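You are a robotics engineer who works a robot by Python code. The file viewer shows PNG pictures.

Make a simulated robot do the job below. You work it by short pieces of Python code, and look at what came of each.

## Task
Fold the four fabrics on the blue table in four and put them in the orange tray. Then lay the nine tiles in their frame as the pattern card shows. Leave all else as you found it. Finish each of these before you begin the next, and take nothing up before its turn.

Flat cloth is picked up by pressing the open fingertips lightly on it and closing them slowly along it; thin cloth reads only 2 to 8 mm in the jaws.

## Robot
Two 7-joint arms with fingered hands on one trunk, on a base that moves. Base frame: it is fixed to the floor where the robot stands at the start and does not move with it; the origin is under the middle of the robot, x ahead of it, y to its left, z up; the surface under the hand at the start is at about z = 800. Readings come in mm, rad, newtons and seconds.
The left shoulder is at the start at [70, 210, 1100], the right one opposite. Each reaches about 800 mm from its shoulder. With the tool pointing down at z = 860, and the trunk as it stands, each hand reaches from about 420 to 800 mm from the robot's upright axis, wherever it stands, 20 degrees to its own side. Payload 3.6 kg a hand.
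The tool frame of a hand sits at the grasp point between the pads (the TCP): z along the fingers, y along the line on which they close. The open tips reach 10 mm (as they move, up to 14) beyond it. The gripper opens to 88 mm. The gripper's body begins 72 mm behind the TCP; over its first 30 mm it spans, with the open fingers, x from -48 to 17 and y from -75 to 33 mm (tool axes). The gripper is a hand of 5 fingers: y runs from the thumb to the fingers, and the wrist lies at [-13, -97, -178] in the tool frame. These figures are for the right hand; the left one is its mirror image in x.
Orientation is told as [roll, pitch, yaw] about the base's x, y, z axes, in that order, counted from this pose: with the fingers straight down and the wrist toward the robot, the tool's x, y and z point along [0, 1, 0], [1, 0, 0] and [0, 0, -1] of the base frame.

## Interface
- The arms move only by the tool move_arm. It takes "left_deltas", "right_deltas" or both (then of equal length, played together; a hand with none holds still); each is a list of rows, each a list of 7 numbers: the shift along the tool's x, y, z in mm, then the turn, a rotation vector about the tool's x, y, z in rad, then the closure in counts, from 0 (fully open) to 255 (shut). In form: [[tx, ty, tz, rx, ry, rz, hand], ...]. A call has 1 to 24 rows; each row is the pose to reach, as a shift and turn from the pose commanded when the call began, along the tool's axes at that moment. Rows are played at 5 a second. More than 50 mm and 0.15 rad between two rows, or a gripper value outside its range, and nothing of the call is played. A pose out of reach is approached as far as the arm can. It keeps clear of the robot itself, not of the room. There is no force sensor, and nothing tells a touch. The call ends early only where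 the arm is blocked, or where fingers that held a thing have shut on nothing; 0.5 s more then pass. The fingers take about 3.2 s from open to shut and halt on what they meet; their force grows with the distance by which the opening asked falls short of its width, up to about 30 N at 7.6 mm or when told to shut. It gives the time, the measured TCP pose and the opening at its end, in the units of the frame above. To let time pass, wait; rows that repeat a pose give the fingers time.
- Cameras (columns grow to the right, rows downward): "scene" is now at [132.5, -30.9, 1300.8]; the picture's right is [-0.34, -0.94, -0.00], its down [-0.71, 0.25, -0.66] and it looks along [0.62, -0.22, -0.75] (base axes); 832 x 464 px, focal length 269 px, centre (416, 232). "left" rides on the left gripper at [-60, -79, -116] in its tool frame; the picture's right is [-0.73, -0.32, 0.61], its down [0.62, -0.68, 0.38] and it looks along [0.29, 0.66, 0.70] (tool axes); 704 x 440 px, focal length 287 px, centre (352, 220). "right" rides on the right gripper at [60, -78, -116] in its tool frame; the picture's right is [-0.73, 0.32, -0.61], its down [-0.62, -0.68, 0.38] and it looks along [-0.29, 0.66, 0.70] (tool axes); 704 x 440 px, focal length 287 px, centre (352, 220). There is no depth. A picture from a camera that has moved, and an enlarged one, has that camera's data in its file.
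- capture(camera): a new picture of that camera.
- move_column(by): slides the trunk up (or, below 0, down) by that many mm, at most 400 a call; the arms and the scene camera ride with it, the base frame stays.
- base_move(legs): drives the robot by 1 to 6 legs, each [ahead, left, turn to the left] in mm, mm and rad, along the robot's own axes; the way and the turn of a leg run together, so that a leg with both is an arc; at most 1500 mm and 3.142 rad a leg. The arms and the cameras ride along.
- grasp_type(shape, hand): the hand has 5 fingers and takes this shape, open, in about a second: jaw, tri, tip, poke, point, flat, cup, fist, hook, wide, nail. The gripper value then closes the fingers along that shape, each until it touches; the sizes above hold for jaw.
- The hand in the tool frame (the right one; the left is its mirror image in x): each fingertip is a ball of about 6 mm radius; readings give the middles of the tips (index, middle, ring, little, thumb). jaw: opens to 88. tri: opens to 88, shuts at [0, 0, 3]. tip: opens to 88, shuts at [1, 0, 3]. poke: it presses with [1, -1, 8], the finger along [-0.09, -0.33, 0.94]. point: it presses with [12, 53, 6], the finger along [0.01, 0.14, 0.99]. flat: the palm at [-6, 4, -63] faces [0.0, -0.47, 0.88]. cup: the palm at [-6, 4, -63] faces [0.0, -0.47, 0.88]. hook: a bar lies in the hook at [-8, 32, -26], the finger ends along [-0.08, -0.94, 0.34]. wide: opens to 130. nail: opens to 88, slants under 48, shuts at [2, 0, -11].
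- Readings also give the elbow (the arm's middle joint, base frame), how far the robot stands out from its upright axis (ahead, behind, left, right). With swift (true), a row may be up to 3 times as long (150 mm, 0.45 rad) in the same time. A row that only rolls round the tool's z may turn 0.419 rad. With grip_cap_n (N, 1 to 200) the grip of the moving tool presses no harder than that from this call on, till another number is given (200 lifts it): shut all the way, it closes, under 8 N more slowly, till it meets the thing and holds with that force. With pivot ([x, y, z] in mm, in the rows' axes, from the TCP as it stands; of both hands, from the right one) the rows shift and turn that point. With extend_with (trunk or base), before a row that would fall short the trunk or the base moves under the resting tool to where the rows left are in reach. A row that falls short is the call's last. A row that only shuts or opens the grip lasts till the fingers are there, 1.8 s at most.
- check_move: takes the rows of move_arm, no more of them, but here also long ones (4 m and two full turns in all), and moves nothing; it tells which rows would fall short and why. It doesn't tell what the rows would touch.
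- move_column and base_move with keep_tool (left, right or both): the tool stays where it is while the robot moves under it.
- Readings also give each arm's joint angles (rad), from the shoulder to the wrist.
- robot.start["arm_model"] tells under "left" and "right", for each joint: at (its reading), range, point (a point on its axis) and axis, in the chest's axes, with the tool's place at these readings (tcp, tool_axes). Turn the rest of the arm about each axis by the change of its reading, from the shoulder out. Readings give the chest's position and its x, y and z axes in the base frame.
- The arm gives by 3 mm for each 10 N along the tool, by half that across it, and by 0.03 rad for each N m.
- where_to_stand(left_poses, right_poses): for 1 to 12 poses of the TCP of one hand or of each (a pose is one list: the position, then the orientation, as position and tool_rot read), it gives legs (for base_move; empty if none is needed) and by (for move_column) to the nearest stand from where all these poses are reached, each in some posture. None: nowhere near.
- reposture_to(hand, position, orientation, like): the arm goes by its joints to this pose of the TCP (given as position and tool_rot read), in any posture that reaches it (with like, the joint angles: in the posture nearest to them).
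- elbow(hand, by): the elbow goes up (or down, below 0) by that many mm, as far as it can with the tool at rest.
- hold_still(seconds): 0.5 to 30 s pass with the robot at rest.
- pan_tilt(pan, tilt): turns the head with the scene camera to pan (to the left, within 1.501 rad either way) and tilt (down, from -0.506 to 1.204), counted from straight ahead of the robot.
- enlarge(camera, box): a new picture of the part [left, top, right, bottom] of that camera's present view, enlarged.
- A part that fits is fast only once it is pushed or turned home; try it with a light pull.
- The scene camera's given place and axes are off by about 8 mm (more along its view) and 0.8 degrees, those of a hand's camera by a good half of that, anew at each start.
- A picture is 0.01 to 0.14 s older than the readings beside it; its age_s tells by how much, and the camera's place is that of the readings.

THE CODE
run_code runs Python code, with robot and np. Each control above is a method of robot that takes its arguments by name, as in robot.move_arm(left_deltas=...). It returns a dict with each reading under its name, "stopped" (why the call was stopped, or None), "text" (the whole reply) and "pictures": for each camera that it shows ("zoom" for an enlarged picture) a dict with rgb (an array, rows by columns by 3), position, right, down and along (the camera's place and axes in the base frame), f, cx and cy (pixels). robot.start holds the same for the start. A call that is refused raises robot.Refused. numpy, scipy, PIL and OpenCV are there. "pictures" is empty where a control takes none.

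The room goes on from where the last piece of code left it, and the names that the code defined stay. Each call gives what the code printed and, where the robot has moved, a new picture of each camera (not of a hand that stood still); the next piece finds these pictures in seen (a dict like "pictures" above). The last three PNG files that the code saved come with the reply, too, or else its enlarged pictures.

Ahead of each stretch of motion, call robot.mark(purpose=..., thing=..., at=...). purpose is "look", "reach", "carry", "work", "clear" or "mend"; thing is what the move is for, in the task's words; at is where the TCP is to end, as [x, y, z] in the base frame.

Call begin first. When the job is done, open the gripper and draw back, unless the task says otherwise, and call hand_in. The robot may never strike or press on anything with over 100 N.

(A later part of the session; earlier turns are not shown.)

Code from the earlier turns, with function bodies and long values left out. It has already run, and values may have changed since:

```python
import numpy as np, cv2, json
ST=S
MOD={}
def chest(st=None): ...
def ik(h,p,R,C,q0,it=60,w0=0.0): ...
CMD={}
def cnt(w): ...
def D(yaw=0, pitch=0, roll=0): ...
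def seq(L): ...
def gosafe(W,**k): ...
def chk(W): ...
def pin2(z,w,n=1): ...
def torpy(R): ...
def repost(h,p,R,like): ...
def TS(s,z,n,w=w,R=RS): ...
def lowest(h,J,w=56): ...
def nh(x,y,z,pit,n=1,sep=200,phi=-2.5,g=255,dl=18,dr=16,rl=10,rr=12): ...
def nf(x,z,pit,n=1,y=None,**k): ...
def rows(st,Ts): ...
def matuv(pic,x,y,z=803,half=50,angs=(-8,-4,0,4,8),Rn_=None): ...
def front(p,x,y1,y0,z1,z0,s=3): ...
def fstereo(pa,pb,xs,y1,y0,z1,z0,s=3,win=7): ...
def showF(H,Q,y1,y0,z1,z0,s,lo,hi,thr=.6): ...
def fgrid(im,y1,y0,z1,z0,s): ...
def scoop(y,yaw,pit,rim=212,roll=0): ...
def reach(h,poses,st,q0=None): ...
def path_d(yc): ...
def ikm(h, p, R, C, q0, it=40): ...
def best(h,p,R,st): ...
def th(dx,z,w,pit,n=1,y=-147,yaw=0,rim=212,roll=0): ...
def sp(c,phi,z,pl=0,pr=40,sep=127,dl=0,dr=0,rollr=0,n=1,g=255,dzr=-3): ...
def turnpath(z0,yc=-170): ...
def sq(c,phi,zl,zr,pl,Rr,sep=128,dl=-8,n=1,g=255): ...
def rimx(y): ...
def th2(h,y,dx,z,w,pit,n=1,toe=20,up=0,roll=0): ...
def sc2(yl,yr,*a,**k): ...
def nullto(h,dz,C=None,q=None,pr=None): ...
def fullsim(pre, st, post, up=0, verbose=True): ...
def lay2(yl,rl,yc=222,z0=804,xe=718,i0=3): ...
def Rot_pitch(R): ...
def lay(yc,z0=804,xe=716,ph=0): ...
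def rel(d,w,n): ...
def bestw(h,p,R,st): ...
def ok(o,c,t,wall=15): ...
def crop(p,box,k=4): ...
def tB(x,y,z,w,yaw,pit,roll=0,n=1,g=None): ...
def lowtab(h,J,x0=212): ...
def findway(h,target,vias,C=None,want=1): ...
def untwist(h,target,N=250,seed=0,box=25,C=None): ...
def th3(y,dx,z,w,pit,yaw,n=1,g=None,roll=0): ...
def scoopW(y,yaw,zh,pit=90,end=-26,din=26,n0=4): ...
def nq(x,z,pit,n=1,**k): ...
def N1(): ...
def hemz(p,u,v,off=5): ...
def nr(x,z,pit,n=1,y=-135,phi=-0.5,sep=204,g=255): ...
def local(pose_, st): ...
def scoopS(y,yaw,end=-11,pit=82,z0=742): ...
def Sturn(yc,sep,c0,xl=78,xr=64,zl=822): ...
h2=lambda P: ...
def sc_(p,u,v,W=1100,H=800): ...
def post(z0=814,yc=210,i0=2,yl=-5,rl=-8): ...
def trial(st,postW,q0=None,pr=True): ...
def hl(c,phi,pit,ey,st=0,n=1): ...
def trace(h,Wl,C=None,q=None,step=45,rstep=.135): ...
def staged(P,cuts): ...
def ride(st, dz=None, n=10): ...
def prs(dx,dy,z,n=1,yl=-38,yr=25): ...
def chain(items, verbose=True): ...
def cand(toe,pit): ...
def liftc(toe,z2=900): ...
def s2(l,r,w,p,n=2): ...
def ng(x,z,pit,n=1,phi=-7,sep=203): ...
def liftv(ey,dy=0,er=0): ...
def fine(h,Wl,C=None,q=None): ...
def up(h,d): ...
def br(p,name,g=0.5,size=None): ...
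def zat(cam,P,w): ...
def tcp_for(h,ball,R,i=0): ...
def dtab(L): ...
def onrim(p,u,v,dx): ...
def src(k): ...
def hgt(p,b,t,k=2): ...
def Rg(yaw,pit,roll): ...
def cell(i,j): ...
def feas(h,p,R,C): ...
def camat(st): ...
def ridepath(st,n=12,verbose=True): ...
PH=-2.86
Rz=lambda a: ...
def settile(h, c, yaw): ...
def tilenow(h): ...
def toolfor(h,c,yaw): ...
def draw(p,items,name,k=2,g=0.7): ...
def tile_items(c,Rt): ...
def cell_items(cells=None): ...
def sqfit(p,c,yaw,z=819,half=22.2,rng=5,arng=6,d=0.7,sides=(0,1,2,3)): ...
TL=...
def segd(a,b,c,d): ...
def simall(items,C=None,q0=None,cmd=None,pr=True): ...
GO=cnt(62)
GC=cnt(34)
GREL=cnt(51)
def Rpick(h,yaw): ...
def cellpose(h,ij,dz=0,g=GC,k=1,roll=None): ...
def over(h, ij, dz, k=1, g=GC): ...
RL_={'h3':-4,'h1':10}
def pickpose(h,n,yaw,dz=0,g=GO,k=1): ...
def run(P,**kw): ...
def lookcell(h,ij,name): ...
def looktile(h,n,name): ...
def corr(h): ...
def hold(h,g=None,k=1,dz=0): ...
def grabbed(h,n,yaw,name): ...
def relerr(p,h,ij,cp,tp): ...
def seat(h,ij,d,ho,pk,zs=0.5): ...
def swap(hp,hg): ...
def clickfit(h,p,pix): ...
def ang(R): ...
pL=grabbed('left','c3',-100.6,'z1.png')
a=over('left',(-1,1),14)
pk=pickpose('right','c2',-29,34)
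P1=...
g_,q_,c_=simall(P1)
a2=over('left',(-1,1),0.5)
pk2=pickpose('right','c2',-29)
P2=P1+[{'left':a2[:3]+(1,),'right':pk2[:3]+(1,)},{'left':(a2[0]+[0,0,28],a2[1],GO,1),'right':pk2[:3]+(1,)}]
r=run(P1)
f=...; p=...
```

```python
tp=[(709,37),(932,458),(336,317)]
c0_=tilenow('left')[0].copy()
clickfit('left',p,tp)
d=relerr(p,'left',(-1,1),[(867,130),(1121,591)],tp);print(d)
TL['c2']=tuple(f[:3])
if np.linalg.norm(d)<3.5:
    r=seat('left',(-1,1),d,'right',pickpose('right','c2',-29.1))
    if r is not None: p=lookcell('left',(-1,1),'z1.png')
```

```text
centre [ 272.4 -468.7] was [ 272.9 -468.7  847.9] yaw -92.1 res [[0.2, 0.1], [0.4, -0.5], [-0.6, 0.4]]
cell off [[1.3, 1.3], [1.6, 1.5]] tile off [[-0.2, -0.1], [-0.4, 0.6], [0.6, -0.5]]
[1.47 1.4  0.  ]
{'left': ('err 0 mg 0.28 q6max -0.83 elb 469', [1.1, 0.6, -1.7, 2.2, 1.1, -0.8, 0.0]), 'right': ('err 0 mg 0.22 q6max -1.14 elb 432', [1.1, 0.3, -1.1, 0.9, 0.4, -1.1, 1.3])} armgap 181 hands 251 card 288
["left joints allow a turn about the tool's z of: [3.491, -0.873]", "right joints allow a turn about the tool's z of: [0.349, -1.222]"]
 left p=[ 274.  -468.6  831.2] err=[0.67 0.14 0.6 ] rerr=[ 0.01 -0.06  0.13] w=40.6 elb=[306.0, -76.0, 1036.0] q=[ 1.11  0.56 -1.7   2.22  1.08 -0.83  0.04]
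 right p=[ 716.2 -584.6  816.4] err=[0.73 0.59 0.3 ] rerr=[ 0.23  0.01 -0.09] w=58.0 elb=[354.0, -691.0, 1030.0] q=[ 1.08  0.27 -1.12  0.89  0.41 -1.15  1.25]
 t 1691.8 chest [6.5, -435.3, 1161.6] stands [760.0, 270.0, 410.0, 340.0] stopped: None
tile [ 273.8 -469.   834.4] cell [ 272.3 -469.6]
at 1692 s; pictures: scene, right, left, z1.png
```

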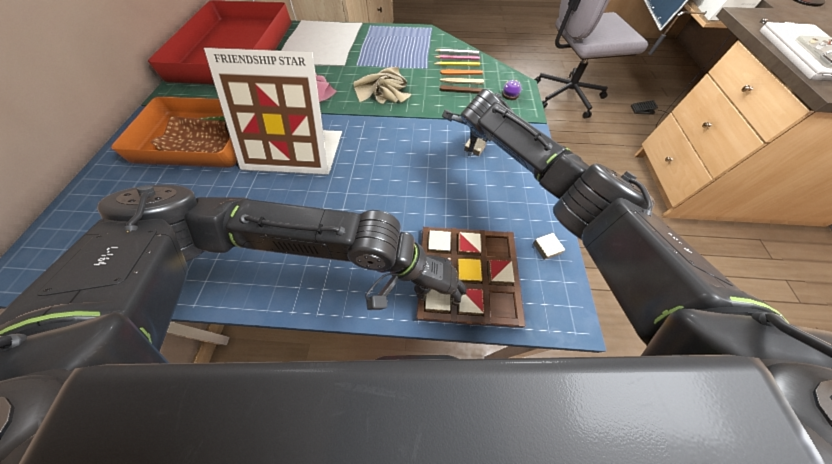

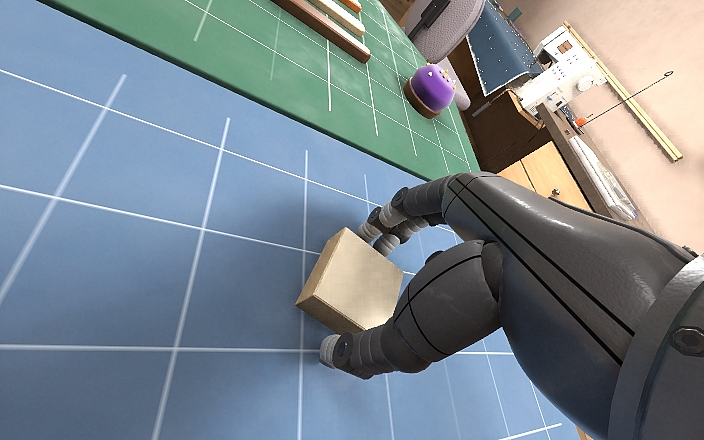

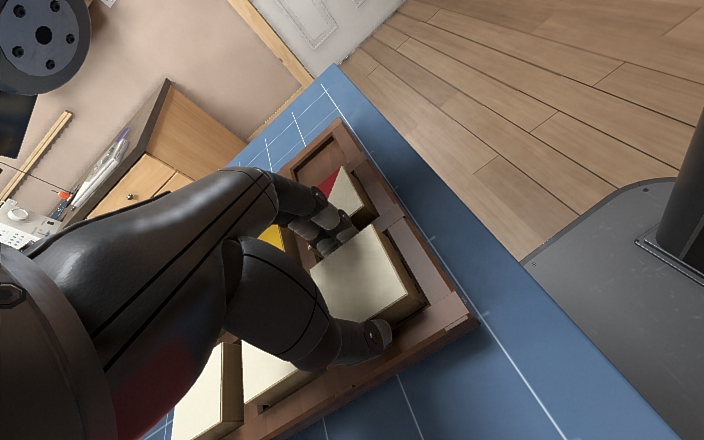

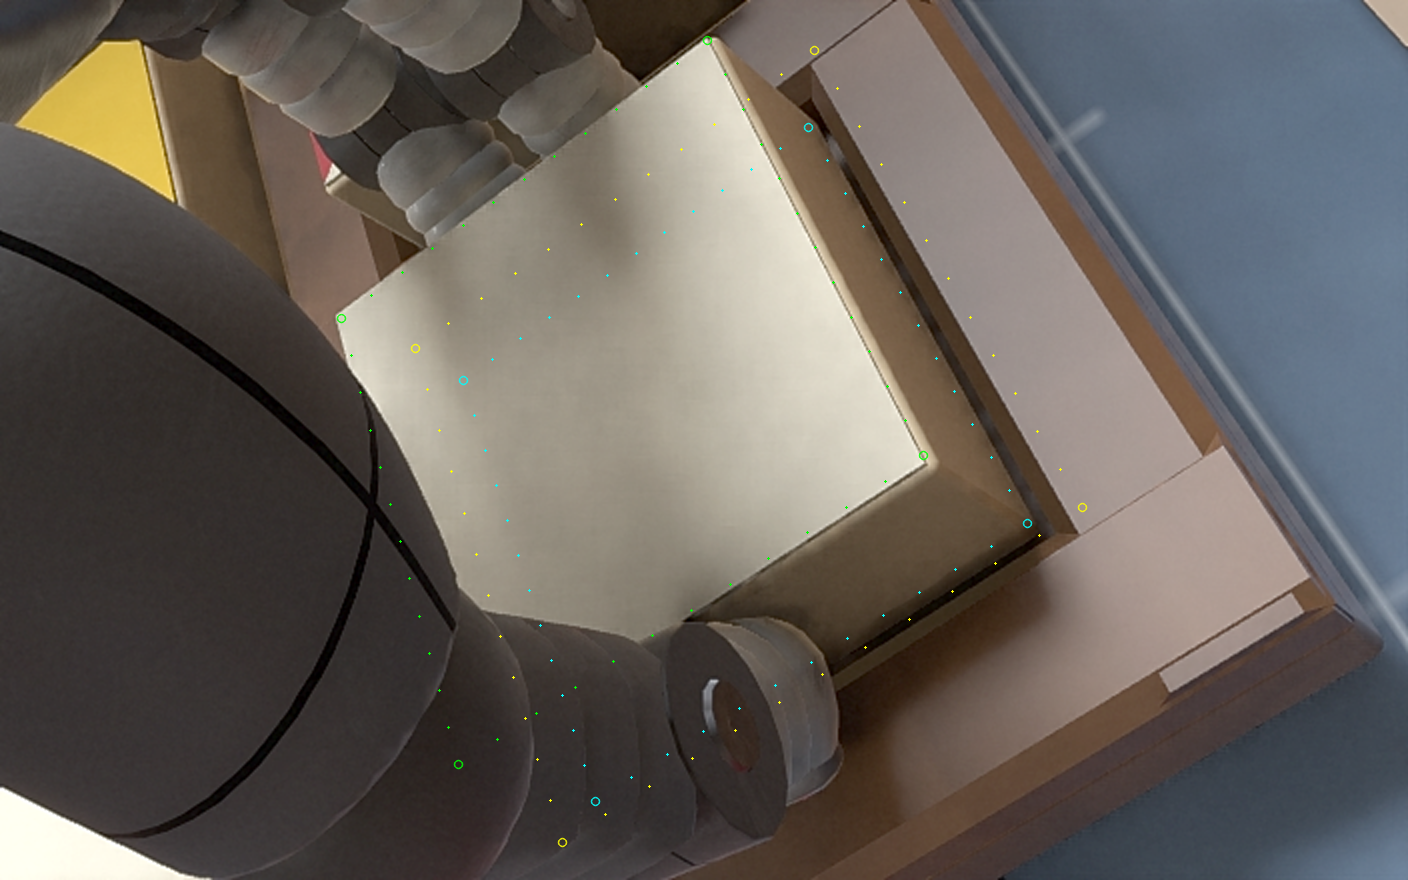

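```python
swap('left','right')
pR=grabbed('right','c2',-29.1,'z1.png')
```

```text
{'left': ('err 0 mg 0.25 q6max -0.84 elb 469', [1.2, 0.6, -1.7, 2.3, 1.1, -0.9, 0.1]), 'right': ('err 0 mg 0.27 q6max -1.14 elb 432', [1.1, 0.3, -1.1, 0.9, 0.4, -1.1, 1.3])} armgap 170 hands 245 card 288
["left joints allow a turn about the tool's z of: [3.316, -0.873]", "right joints allow a turn about the tool's z of: [0.349, -1.222]"]
 left p=[ 274.1 -468.   858.6] err=[0.77 0.74 0.  ] rerr=[ 0.01 -0.06  0.07] w=52.1 elb=[311.0, -75.0, 1049.0] q=[ 1.16  0.56 -1.66  2.27  1.13 -0.88  0.07]
 right p=[ 716.4 -584.5  816.6] err=[0.93 0.69 0.5 ] rerr=[ 0.23  0.01 -0.09] w=40.2 elb=[354.0, -691.0, 1030.0] q=[ 1.08  0.27 -1.12  0.89  0.41 -1.15  1.25]
 t 1694.4 chest [6.6, -435.3, 1161.6] stands [750.0, 270.0, 410.0, 340.0] stopped: None
c2 w 40.2 [ 716.81 -583.53  -29.01    0.57] in hand [ 1.2 -0.  -2.3] yaw -29.0
at 1694 s; pictures: scene, right, left, z1.png
```

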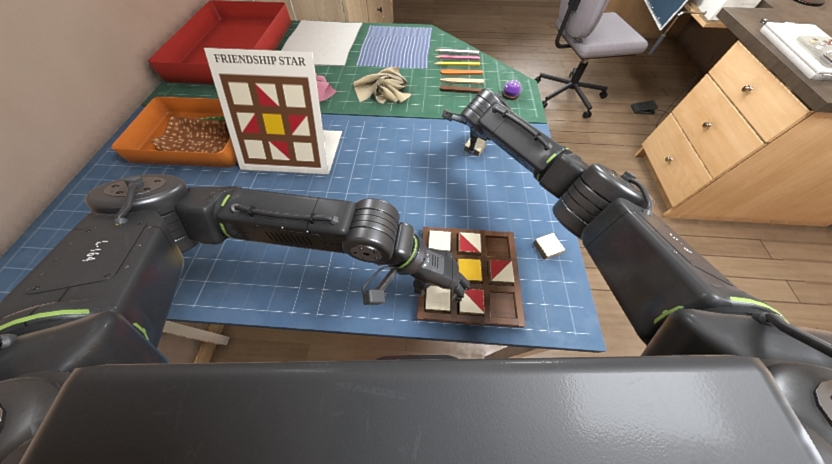

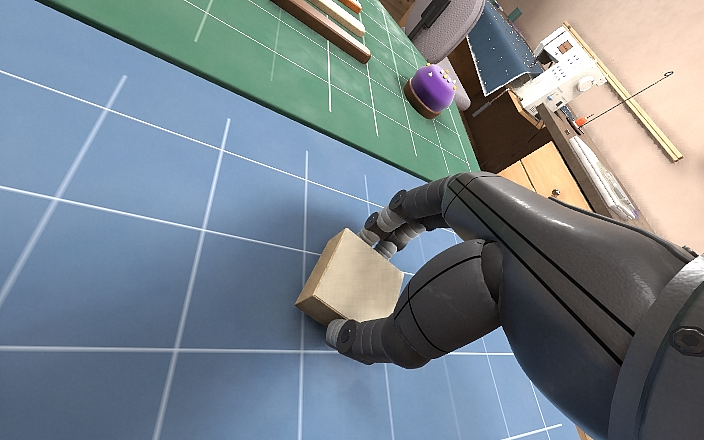

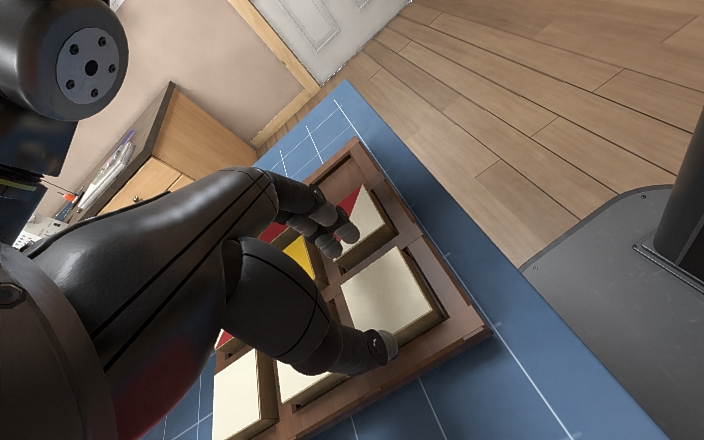

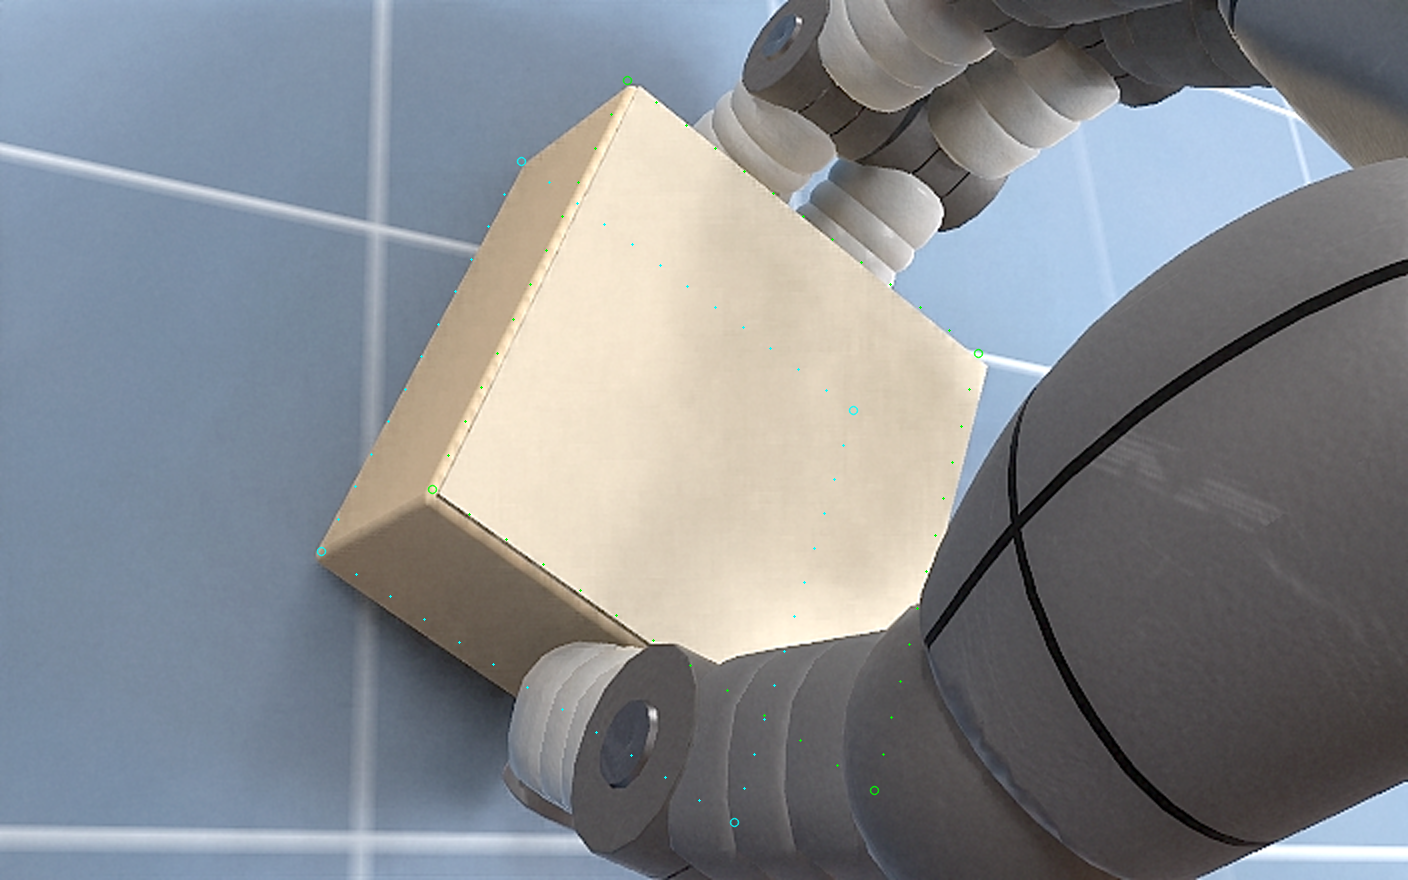

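```python
print(ST['left_position'],ST['right_position'],ST['left_width'],ST['right_width'])
clickfit('right',pR,[(638,87),(437,494),(987,367)])
a=over('right',(1,-1),14);print(a[0])
P1=[{'left':([282,-455,885],D(-91,2,-4),GO),'right':([712,-587,846],D(-26,2,4),GC)},
    {'left':([310,-405,912],D(-82,2,-4),GO),'right':([630,-615,880],D(8,2,4),GC)},
    {'left':([345,-345,930],D(-70,2,-4),GO),'right':([510,-630,882],D(48,2,4),GC)},
    {'left':([372,-300,938],D(-61,2,-4),GO),'right':(a[0]+[20,-8,24],D(81,2,4),GC)},
    {'left':([378,-290,940],D(-60,2,-4),GO,3),'right':a[:3]+(3,)}]
robot.mark(purpose='carry',thing='cream tile',at=list(a[0]))
r=run(P1)
if r is not None:
    p=lookcell('right',(1,-1),'z1.png')
```

```text
[274.1, -468.0, 858.6] [716.4, -584.5, 816.6] 52.1 40.2
centre [ 716.  -584.1] was [ 716.8 -583.5  819. ] yaw -30.0 res [[-0.1, -0.0], [0.1, -0.1], [0.0, 0.1]]
[ 393.86 -603.31  844.9 ]
{'left': ('err 0 mg 0.11 q6max -0.85 elb 479', [1.3, 1.2, -1.5, 2.3, 1.4, -0.9, 0.1]), 'right': ('err 0 mg 0.22 q6max -0.87 elb 438', [0.8, 1.1, -1.1, 2.0, 1.7, -1.0, -0.9])} armgap 177 hands 198 card 253
["left joints allow a turn about the tool's z of: [2.967, -0.524]", "right joints allow a turn about the tool's z of: [1.571, -2.618]"]
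 left p=[ 378.5 -289.3  939.9] err=[ 0.5  0.7 -0.1] rerr=[ 0.12 -0.01  0.1 ] w=63.1 elb=[189.0, 58.0, 1130.0] q=[ 1.31  1.21 -1.47  2.34  1.44 -0.85  0.06]
 right p=[ 394.5 -602.9  845.6] err=[0.64 0.41 0.7 ] rerr=[-0.01  0.11  0.19] w=40.2 elb=[207.0, -907.0, 1066.0] q=[ 0.81  1.15 -1.15  2.02  1.73 -0.99 -0.85]
 t 1698.9 chest [5.3, -435.4, 1161.3] stands [460.0, 270.0, 550.0, 550.0] stopped: None
tile [ 394.4 -603.4  848. ] cell [ 393.7 -603.8]
at 1699 s; pictures: scene, right, left, z1.png
```

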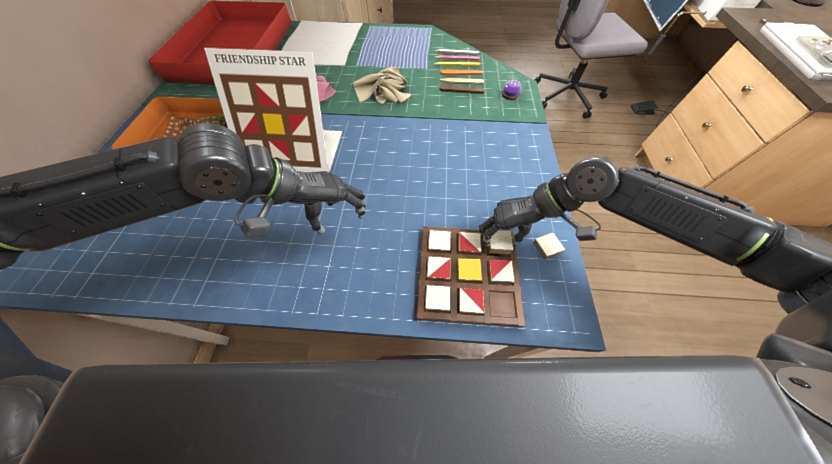

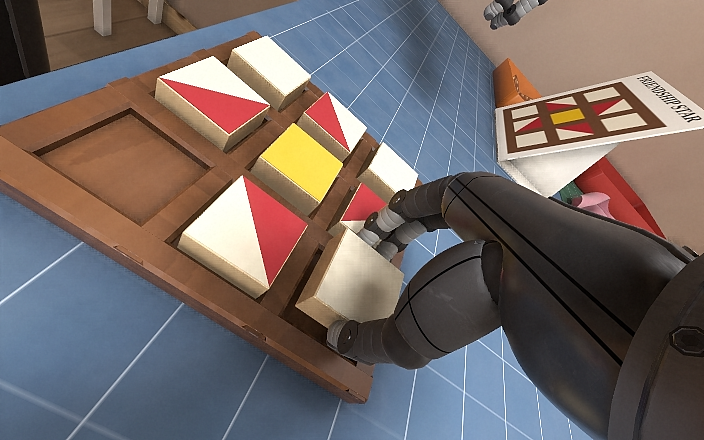

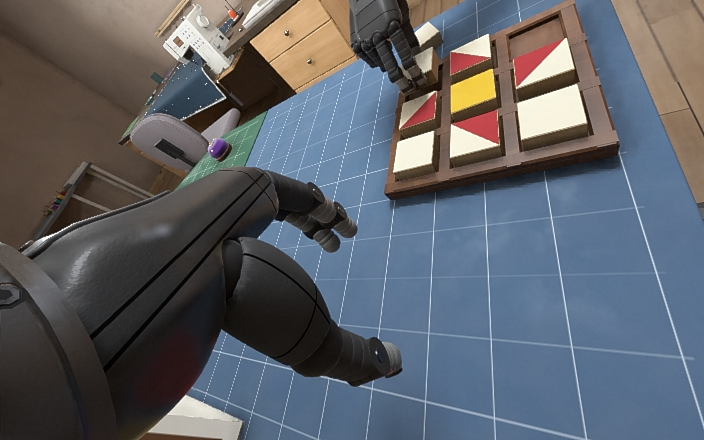

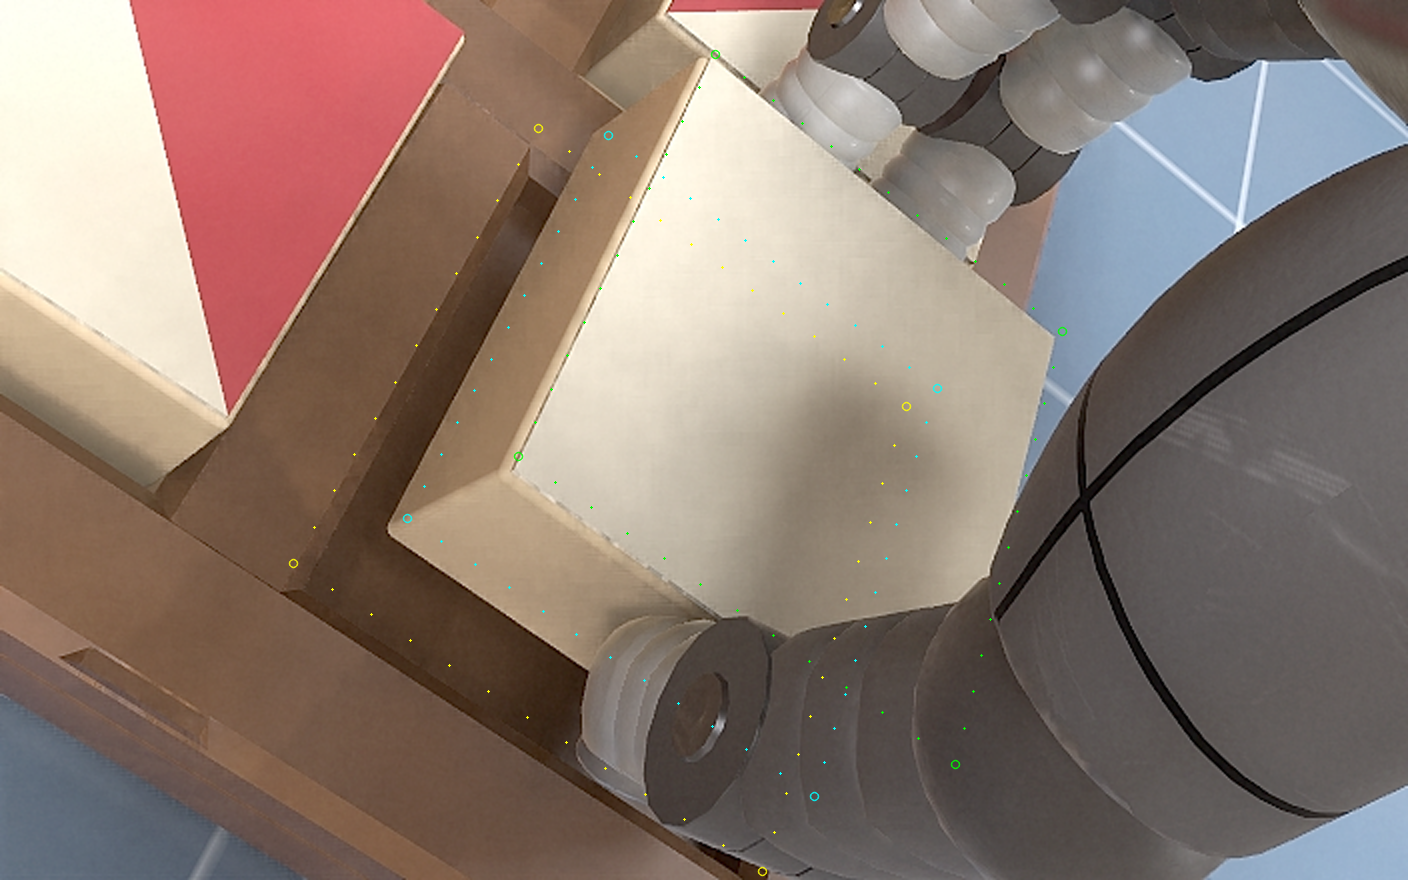

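```python
d=relerr(p,'right',(1,-1),[(529,147),(286,591)],[(709,60),(512,470),(1054,340)]);print(d)
if np.linalg.norm(d)<3.5:
    r=seat('right',(1,-1),d,'left',None)
    if r is not None: p=lookcell('right',(1,-1),'z1.png')
```

```text
cell off [[0.0, -2.7], [0.5, -2.3]] tile off [[-0.3, -1.0], [-0.0, -1.2], [-0.7, -1.6]]
[ 0.63 -1.21  0.  ]
{'right': ('err 0 mg 0.43 q6max -0.97 elb 510', [0.8, 1.1, -1.2, 2.0, 1.7, -1.0, -0.9]), 'left': ('err 0 mg 0.17 q6max -0.85 elb 528', [1.3, 1.2, -1.5, 2.3, 1.4, -0.9, 0.1])} armgap 315 hands 236 card 253
["left joints allow a turn about the tool's z of: [2.967, -0.524]", "right joints allow a turn about the tool's z of: [1.571, -2.793]"]
 right p=[ 393.9 -604.3  832.6] err=[0.04 0.63 1.2 ] rerr=[-0.02  0.11  0.3 ] w=40.2 elb=[206.0, -906.0, 1062.0] q=[ 0.79  1.14 -1.16  2.    1.72 -0.97 -0.87]
 left p=[ 378.5 -289.2  940. ] err=[0.5 0.8 0. ] rerr=[ 0.11 -0.12 -0.02] w=63.1 elb=[188.0, 58.0, 1130.0] q=[ 1.31  1.21 -1.47  2.34  1.44 -0.85  0.06]
 t 1700.2 chest [5.4, -435.4, 1161.3] stands [460.0, 270.0, 550.0, 550.0] stopped: None
tile [ 393.8 -604.8  835. ] cell [ 393.7 -603.8]
at 1700 s; pictures: scene, right, z1.png
```

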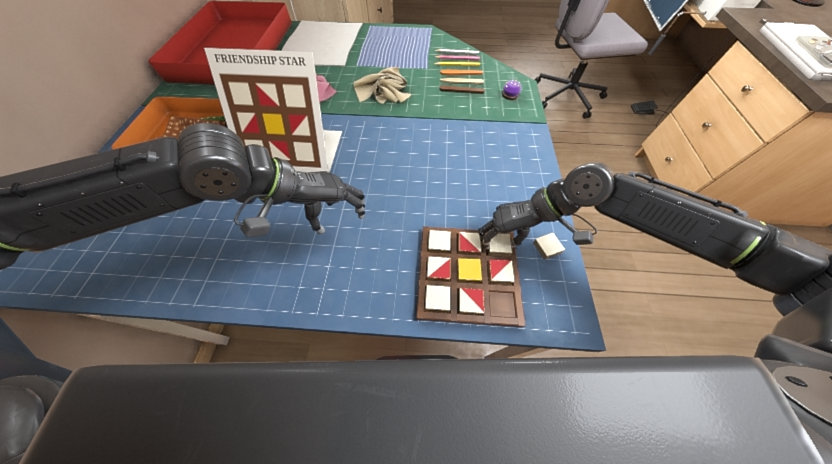

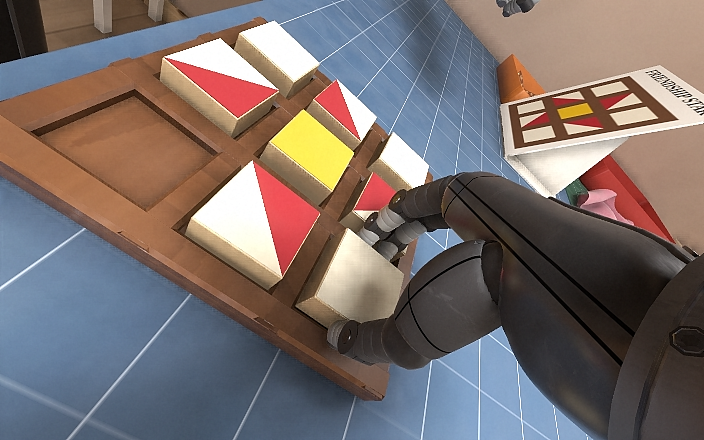

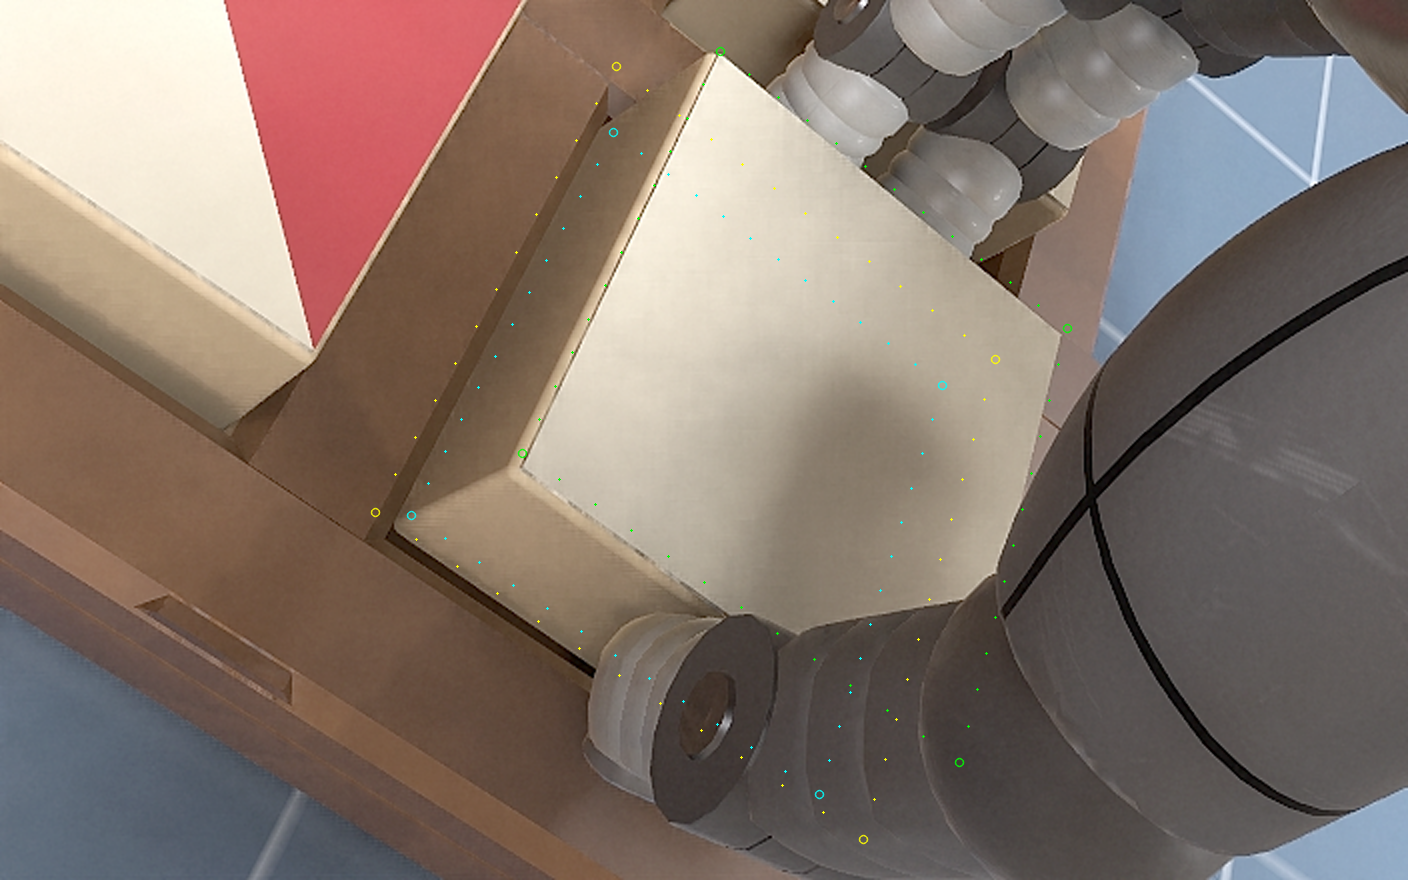

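```python
hl=hold('left')
for roll in (4,-4,-10):
  for yaw in (111.6,21.6):
    RL_['c4']=roll
    pk=pickpose('right','c4',yaw,34);pk0=pickpose('right','c4',yaw)
    cc=cell(-1,-1);py=PH+90
    P2=[{'left':hl,'right':hold('right',GREL,1,28)},{'left':hl,'right':([397,-660,872],D((87+yaw)/2,2,roll),GO)},{'left':hl,'right':pk},{'left':hl,'right':pk0},
        {'left':hl,'right':([398,-718,846],D(yaw,2,roll),GC)},{'left':hl,'right':([330,-690,866],D((py+yaw)/2,2,roll),GC)},{'left':hl,'right':([cc[0]+8,cc[1]-22,864],D(py,2,roll),GC)},{'left':hl,'right':([*cc,845],D(py,2,roll),GC)},{'left':hl,'right':([*cc,831],D(py,2,roll),GC)},{'left':hl,'right':([*cc,858],D(py,2,roll),GC)}]
    print(roll,yaw);simall(P2)
print(cc)
```

```text
4 111.6
{'left': ('err 0 mg 0.17 q6max -0.85 elb 528', [1.3, 1.2, -1.5, 2.3, 1.4, -0.9, 0.1]), 'right': ('err 0 mg 0.03 q6max -0.70 elb 512', [0.8, 1.4, -1.3, 2.5, 1.5, -0.7, -0.6])} armgap 317 hands 229 card 253
4 21.6
{'left': ('err 0 mg 0.17 q6max -0.85 elb 528', [1.3, 1.2, -1.5, 2.3, 1.4, -0.9, 0.1]), 'right': ('err 0 mg 0.04 q6max -0.41 elb 512', [0.6, 1.4, -1.1, 2.5, 1.5, -0.8, -0.6])} armgap 317 hands 229 card 253
-4 111.6
{'left': ('err 0 mg 0.17 q6max -0.85 elb 528', [1.3, 1.2, -1.5, 2.3, 1.4, -0.9, 0.1]), 'right': ('err 22 mg 0.03 q6max -0.60 elb 512', [0.8, 1.5, -1.4, 2.5, 1.4, -0.6, -0.7])} armgap 317 hands 229 card 253
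-4 21.6
{'left': ('err 0 mg 0.17 q6max -0.85 elb 528', [1.3, 1.2, -1.5, 2.3, 1.4, -0.9, 0.1]), 'right': ('err 22 mg 0.03 q6max -0.38 elb 512', [0.7, 1.5, -1.3, 2.5, 1.4, -0.6, -0.7])} armgap 317 hands 229 card 253
-10 111.6
{'left': ('err 0 mg 0.17 q6max -0.85 elb 528', [1.3, 1.2, -1.5, 2.3, 1.4, -0.9, 0.1]), 'right': ('err 39 mg 0.03 q6max -0.51 elb 512', [0.9, 1.5, -1.6, 2.5, 1.3, -0.5, -0.7])} armgap 317 hands 229 card 253
-10 21.6
{'left': ('err 0 mg 0.17 q6max -0.85 elb 528', [1.3, 1.2, -1.5, 2.3, 1.4, -0.9, 0.1]), 'right': ('err 39 mg 0.03 q6max -0.37 elb 512', [1.0, 1.5, -1.6, 2.5, 1.3, -0.5, -0.7])} armgap 317 hands 229 card 253
[ 265.89 -597.43]
at 1700 s; pictures: none, as the robot has not moved
```

```python
for roll in (8,12,16):
  for pit in (2,):
    yaw=111.6
    pk=([*TL['c4'][:2],850.3],D(yaw,pit,roll),GO);pk0=([*TL['c4'][:2],816.3],D(yaw,pit,roll),GO)
    P2=[{'left':hl,'right':hold('right',GREL,1,28)},{'left':hl,'right':([397,-660,872],D((87+yaw)/2,pit,roll),GO)},{'left':hl,'right':pk},{'left':hl,'right':pk0},
        {'left':hl,'right':([398,-718,846],D(yaw,pit,roll),GC)},{'left':hl,'right':([330,-690,860],D((py+yaw)/2,pit,roll),GC)},{'left':hl,'right':([cc[0]+6,cc[1]-24,858],D(py,pit,roll),GC)},{'left':hl,'right':([*cc,845],D(py,pit,roll),GC)},{'left':hl,'right':([*cc,831],D(py,pit,roll),GC)},{'left':hl,'right':([*cc,858],D(py,pit,roll),GC)}]
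    print(roll,pit);simall(P2)
print(MOD['right']['rng'])
print(D(87,2,12).round(2))
```

```text
8 2
{'left': ('err 0 mg 0.17 q6max -0.85 elb 528', [1.3, 1.2, -1.5, 2.3, 1.4, -0.9, 0.1]), 'right': ('err 0 mg 0.03 q6max -0.70 elb 512', [1.0, 1.4, -1.6, 2.4, 1.6, -0.8, -0.7])} armgap 314 hands 229 card 253
12 2
{'left': ('err 0 mg 0.17 q6max -0.85 elb 528', [1.3, 1.2, -1.5, 2.3, 1.4, -0.9, 0.1]), 'right': ('err 0 mg 0.03 q6max -0.70 elb 512', [1.3, 1.4, -1.8, 2.4, 1.7, -0.8, -0.7])} armgap 312 hands 229 card 253
16 2
{'left': ('err 0 mg 0.17 q6max -0.85 elb 528', [1.3, 1.2, -1.5, 2.3, 1.4, -0.9, 0.1]), 'right': ('err 0 mg 0.03 q6max -0.69 elb 512', [1.5, 1.3, -2.0, 2.3, 1.9, -0.8, -0.7])} armgap 310 hands 229 card 253
[[-1.15  2.97]
 [-0.4   2.57]
 [-2.57  2.57]
 [ 0.03  2.51]
 [-2.86  2.86]
 [-1.41  1.41]
 [-3.    3.  ]]
[[-0.98  0.05 -0.21]
 [ 0.04  1.    0.04]
 [ 0.21  0.03 -0.98]]
at 1700 s; pictures: none, as the robot has not moved
```

```python
def track(items,h='right',C=None):
    C=C or chest();q=np.array(ST[h+'_joint angles']);prev=CMD[h]
    from scipy.spatial.transform import Rotation as Ro, Slerp
    for it in items:
        p1,R1=np.array(it[0],float),it[1];S=Slerp([0,1],Ro.from_matrix([prev[1],R1]))
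        for s in np.linspace(0,1,6)[1:]:
            q,e,pts=ik(h,prev[0]+s*(p1-prev[0]),S(s).as_matrix(),C,q,it=25)
        m=MOD[h]['rng'];mg=np.minimum(q-m[:,0],m[:,1]-q);print(p1.round(0),'e%.0f'%e,q.round(2),'min',mg.argmin()+1,mg.min().round(2),'elb',pts[3].round(0));prev=(p1,R1)
for roll,yaw in ((10,111.6),(10,21.6),(4,21.6)):
    print(roll,yaw);pit=2
    track([hold('right',GREL,1,28),([397,-660,872],D((87+yaw)/2,pit,roll)),([*TL['c4'][:2],850.3],D(yaw,pit,roll)),([*TL['c4'][:2],816.3],D(yaw,pit,roll)),([398,-718,846],D(yaw,pit,roll)),([330,-690,860],D((py+yaw)/2,pit,roll)),([cc[0]+6,cc[1]-24,858],D(py,pit,roll)),([*cc,845],D(py,pit,roll)),([*cc,831],D(py,pit,roll)),([*cc,858],D(py,pit,roll))])
```

```text
10 111.6
[ 394. -605.  859.] e0 [ 0.83  1.16 -1.13  2.03  1.75 -1.02 -0.84] min 6 0.4 elb [ 206. -908. 1072.]
[ 397. -660.  872.] e0 [ 0.88  1.16 -1.1   1.83  1.97 -1.32 -1.15] min 6 0.1 elb [ 210. -908. 1079.]
[ 401. -721.  850.] e0 [ 1.23  1.18 -1.58  1.63  2.13 -1.38 -1.57] min 6 0.03 elb [ 224. -910. 1114.]
[ 401. -721.  816.] e0 [ 1.18  1.14 -1.61  1.57  2.12 -1.33 -1.63] min 6 0.08 elb [ 231. -904. 1102.]
[ 398. -718.  846.] e0 [ 1.23  1.18 -1.59  1.64  2.13 -1.37 -1.56] min 6 0.05 elb [ 224. -910. 1113.]
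[ 330. -690.  860.] e0 [ 1.2   1.41 -1.61  2.03  2.08 -1.11 -1.29] min 6 0.3 elb [ 162. -937. 1133.]
[ 272. -621.  858.] e0 [ 1.14  1.47 -1.68  2.37  1.79 -0.79 -0.82] min 4 0.14 elb [ 143. -942. 1134.]
[ 266. -597.  845.] e0 [ 1.11  1.39 -1.71  2.39  1.66 -0.73 -0.69] min 4 0.13 elb [ 163. -936. 1122.]
[ 266. -597.  831.] e0 [ 1.09  1.37 -1.73  2.36  1.64 -0.7  -0.7 ] min 4 0.15 elb [ 167. -934. 1116.]
[ 266. -597.  858.] e0 [ 1.14  1.41 -1.69  2.41  1.68 -0.76 -0.67] min 4 0.1 elb [ 160. -937. 1126.]
10 21.6
[ 394. -605.  859.] e0 [ 0.83  1.16 -1.13  2.03  1.75 -1.02 -0.84] min 6 0.4 elb [ 206. -908. 1072.]
[ 397. -660.  872.] e0 [ 0.75  1.43 -1.12  2.13  1.69 -0.71 -0.37] min 4 0.38 elb [ 147. -939. 1120.]
[ 401. -721.  850.] e0 [ 0.65  1.61 -1.2   2.21  1.05 -0.43  0.54] min 4 0.3 elb [ 109. -948. 1156.]
[ 401. -721.  816.] e0 [ 0.61  1.54 -1.25  2.14  0.92 -0.38  0.61] min 4 0.37 elb [ 119. -946. 1138.]
[ 398. -718.  846.] e0 [ 0.64  1.6  -1.21  2.22  1.   -0.43  0.59] min 4 0.3 elb [ 110. -948. 1154.]
[ 330. -690.  860.] e0 [ 0.63  1.67 -1.19  2.27  1.83 -0.52 -0.58] min 4 0.24 elb [  98. -949. 1171.]
[ 272. -621.  858.] e0 [ 0.65  1.46 -1.17  2.37  1.76 -0.84 -0.8 ] min 4 0.14 elb [ 136. -942. 1121.]
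[ 266. -597.  845.] e0 [ 0.64  1.38 -1.2   2.39  1.62 -0.82 -0.68] min 4 0.13 elb [ 149. -935. 1100.]
[ 266. -597.  831.] e0 [ 0.61  1.36 -1.22  2.36  1.59 -0.8  -0.7 ] min 4 0.15 elb [ 151. -934. 1093.]
[ 266. -597.  858.] e0 [ 0.66  1.4  -1.18  2.41  1.65 -0.84 -0.66] min 4 0.1 elb [ 148. -937. 1106.]
4 21.6
[ 394. -605.  859.] e0 [ 0.83  1.16 -1.13  2.03  1.75 -1.02 -0.84] min 6 0.4 elb [ 206. -908. 1072.]
[ 397. -660.  872.] e0 [ 0.75  1.45 -1.13  2.2   1.51 -0.67 -0.26] min 4 0.31 elb [ 143. -941. 1124.]
[ 401. -721.  850.] e0 [ 0.65  1.6  -1.2   2.27  0.8  -0.52  0.73] min 4 0.25 elb [ 111. -948. 1153.]
[ 401. -721.  816.] e0 [ 0.6   1.53 -1.24  2.2   0.66 -0.48  0.81] min 4 0.31 elb [ 120. -946. 1135.]
[ 398. -718.  846.] e0 [ 0.64  1.59 -1.21  2.27  0.76 -0.52  0.76] min 4 0.24 elb [ 112. -948. 1151.]
[ 330. -690.  860.] e0 [ 0.57  1.7  -1.16  2.34  1.58 -0.44 -0.42] min 4 0.17 elb [  94. -949. 1179.]
[ 272. -621.  858.] e0 [ 0.58  1.51 -1.13  2.43  1.65 -0.75 -0.79] min 4 0.08 elb [ 126. -945. 1131.]
[ 266. -597.  845.] e0 [ 0.57  1.42 -1.16  2.45  1.48 -0.75 -0.64] min 4 0.06 elb [ 139. -939. 1107.]
[ 266. -597.  831.] e0 [ 0.54  1.4  -1.18  2.42  1.45 -0.73 -0.66] min 4 0.09 elb [ 141. -937. 1100.]
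[ 266. -597.  858.] e0 [ 0.59  1.44 -1.14  2.48  1.51 -0.77 -0.63] min 4 0.04 elb [ 138. -940. 1113.]
at 1700 s; pictures: none, as the robot has not moved
```

```python
roll,yaw,pit=10,111.6,5
items=[hold('right',GREL,1,28),([397,-660,870],D((87+yaw)/2,pit,7),GO),([*TL['c4'][:2],850.3],D(yaw,pit,roll),GO),([*TL['c4'][:2],816.3],D(yaw,pit,roll),GO),([398,-718,846],D(yaw,pit,roll),GO),([330,-690,860],D((py+yaw)/2,pit,roll),GO),([cc[0]+6,cc[1]-24,858],D(py,pit,roll),GO),([*cc,845],D(py,pit,roll),GO),([*cc,831],D(py,pit,roll),GO),([*cc,860],D(py,pit,roll),GO)]
track(items)
print(chk({'right':items}))
```

```text
[ 394. -605.  859.] e0 [ 0.83  1.16 -1.13  2.03  1.75 -1.02 -0.84] min 6 0.4 elb [ 206. -908. 1072.]
[ 397. -660.  870.] e0 [ 0.84  1.19 -1.08  1.84  2.01 -1.26 -1.23] min 6 0.16 elb [ 201. -913. 1081.]
[ 401. -721.  850.] e0 [ 1.28  1.18 -1.65  1.59  2.21 -1.38 -1.63] min 6 0.03 elb [ 227. -909. 1118.]
[ 401. -721.  816.] e0 [ 1.22  1.13 -1.67  1.53  2.2  -1.33 -1.69] min 6 0.08 elb [ 234. -902. 1105.]
[ 398. -718.  846.] e0 [ 1.27  1.17 -1.66  1.61  2.2  -1.37 -1.63] min 6 0.05 elb [ 227. -909. 1116.]
[ 330. -690.  860.] e0 [ 1.24  1.41 -1.68  2.    2.15 -1.1  -1.36] min 6 0.31 elb [ 162. -937. 1135.]
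[ 272. -621.  858.] e0 [ 1.19  1.49 -1.75  2.35  1.88 -0.75 -0.93] min 4 0.16 elb [ 139. -943. 1137.]
[ 266. -597.  845.] e0 [ 1.16  1.41 -1.78  2.37  1.75 -0.68 -0.8 ] min 4 0.14 elb [ 159. -937. 1126.]
[ 266. -597.  831.] e0 [ 1.14  1.39 -1.8   2.34  1.73 -0.65 -0.82] min 4 0.17 elb [ 164. -935. 1121.]
[ 266. -597.  860.] e0 [ 1.19  1.43 -1.76  2.4   1.77 -0.71 -0.78] min 4 0.11 elb [ 154. -939. 1131.]
every row is in reach
at 1700 s; pictures: scene
```

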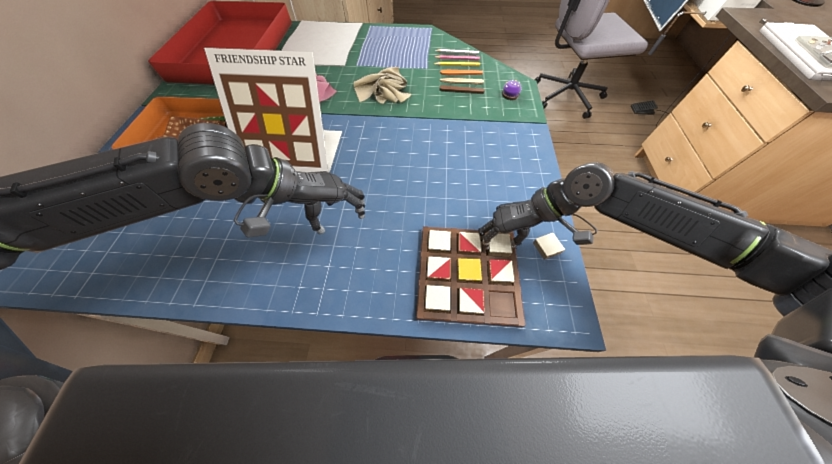

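```python
RL_['c4']=9;yaw=111.6
pk=pickpose('right','c4',yaw,32)
items=[hold('right',GREL,4,-0.8),hold('right',GREL,2,28),([397,-662,868],D(99,2,7),GO),pk[:3]+(3,)]
full=items+[pickpose('right','c4',yaw),([398,-718,846],D(yaw,2,9),GO),([330,-690,860],D((py+yaw)/2,2,9),GO),([cc[0]+6,cc[1]-24,860],D(py,2,9),GO),([*cc,845],D(py,2,9),GO),([*cc,831],D(py,2,9),GO),([*cc,860],D(py,2,9),GO)]
t=chk({'right':full});print(t)
if 'every row' in t:
    robot.mark(purpose='clear',thing='cream tile',at=list(items[1][0]))
    r=gosafe({'right':items[:2]},grip_cap_n=10)
    robot.mark(purpose='reach',thing='last cream tile',at=list(pickpose('right','c4',yaw)[0]))
    r=gosafe({'right':items[2:]})
    f=looktile('right','c4','z2.png')
```

```text
every row is in reach
["right joints allow a turn about the tool's z of: [1.571, -2.618]"]
 right p=[ 394.4 -604.7  859.9] err=[0.54 0.23 0.5 ] rerr=[-0.02  0.11  0.3 ] w=52.4 elb=[207.0, -911.0, 1075.0] q=[ 0.86  1.17 -1.17  2.04  1.76 -1.   -0.83]
 t 1702.4 chest [5.3, -435.4, 1161.1] stands [460.0, 270.0, 550.0, 550.0] stopped: None
["right joints allow a turn about the tool's z of: [2.269, 0.0]"]
 right p=[ 401.  -720.7  848.8] err=[0.32 0.51 0.5 ] rerr=[-0.15 -0.13  0.2 ] w=63.4 elb=[215.0, -913.0, 1102.0] q=[ 1.1   1.19 -1.41  1.66  2.08 -1.4  -1.54]
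 t 1704.0 chest [5.5, -435.6, 1161.5] stands [510.0, 270.0, 550.0, 550.0] stopped: None
c4 [ 400.7 -721.2   21.6] -> [ 400.84 -723.21   21.55    0.7 ]
at 1704 s; pictures: scene, right, z2.png
```

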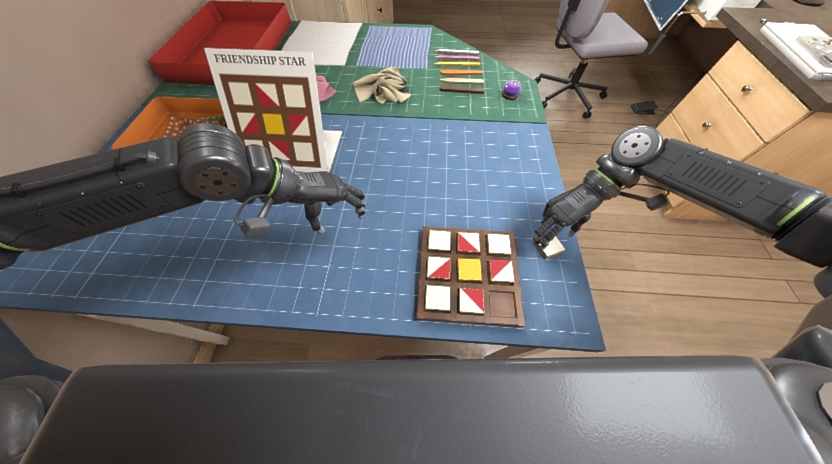

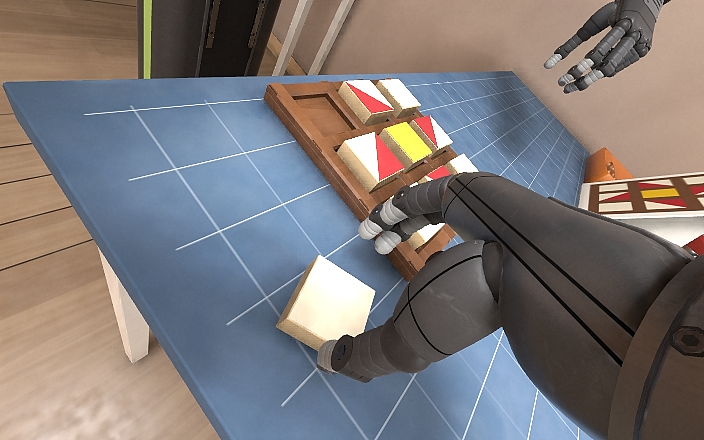

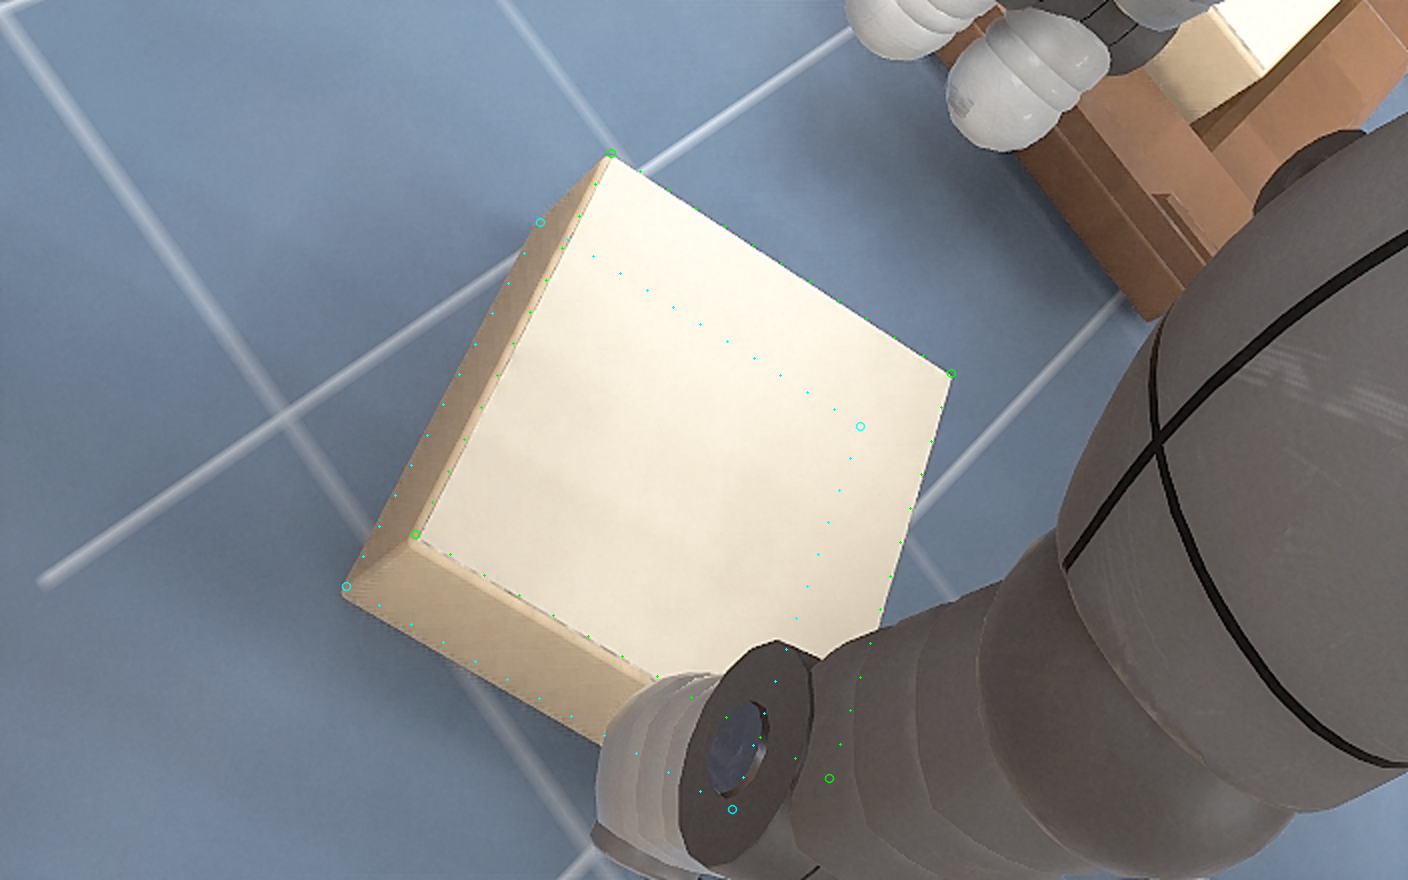

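```python
TL['c4']=tuple(f[:3])
pk=pickpose('right','c4',111.55);eo=corr('right');pp=np.array(pk[0])+eo+[0,0,-0.3]
W={'right':[(pp+[0,0,8],pk[1],cnt(58),2),(pp,pk[1],cnt(56),2),(pp,pk[1],cnt(44),4),(pp,pk[1],GC,3)]}
t=chk(W);print(t)
if 'every row' in t:
    r=gosafe(W,grip_cap_n=10)
    pR=grabbed('right','c4',111.55,'z1.png')
```

```text
every row is in reach
["right joints allow a turn about the tool's z of: [2.443, -0.873]"]
 right p=[ 401.  -723.5  816.5] err=[0.48 0.22 1.  ] rerr=[ 0.08 -0.12  0.18] w=41.1 elb=[222.0, -909.0, 1096.0] q=[ 1.1   1.16 -1.5   1.59  2.08 -1.34 -1.61]
 t 1707.2 chest [5.5, -435.6, 1161.3] stands [510.0, 270.0, 550.0, 540.0] stopped: None
c4 w 41.1 [ 401.3  -724.6    22.13    0.63] in hand [ 0.5 -1.1 -2.5] yaw 112.1
at 1707 s; pictures: scene, right, z1.png
```

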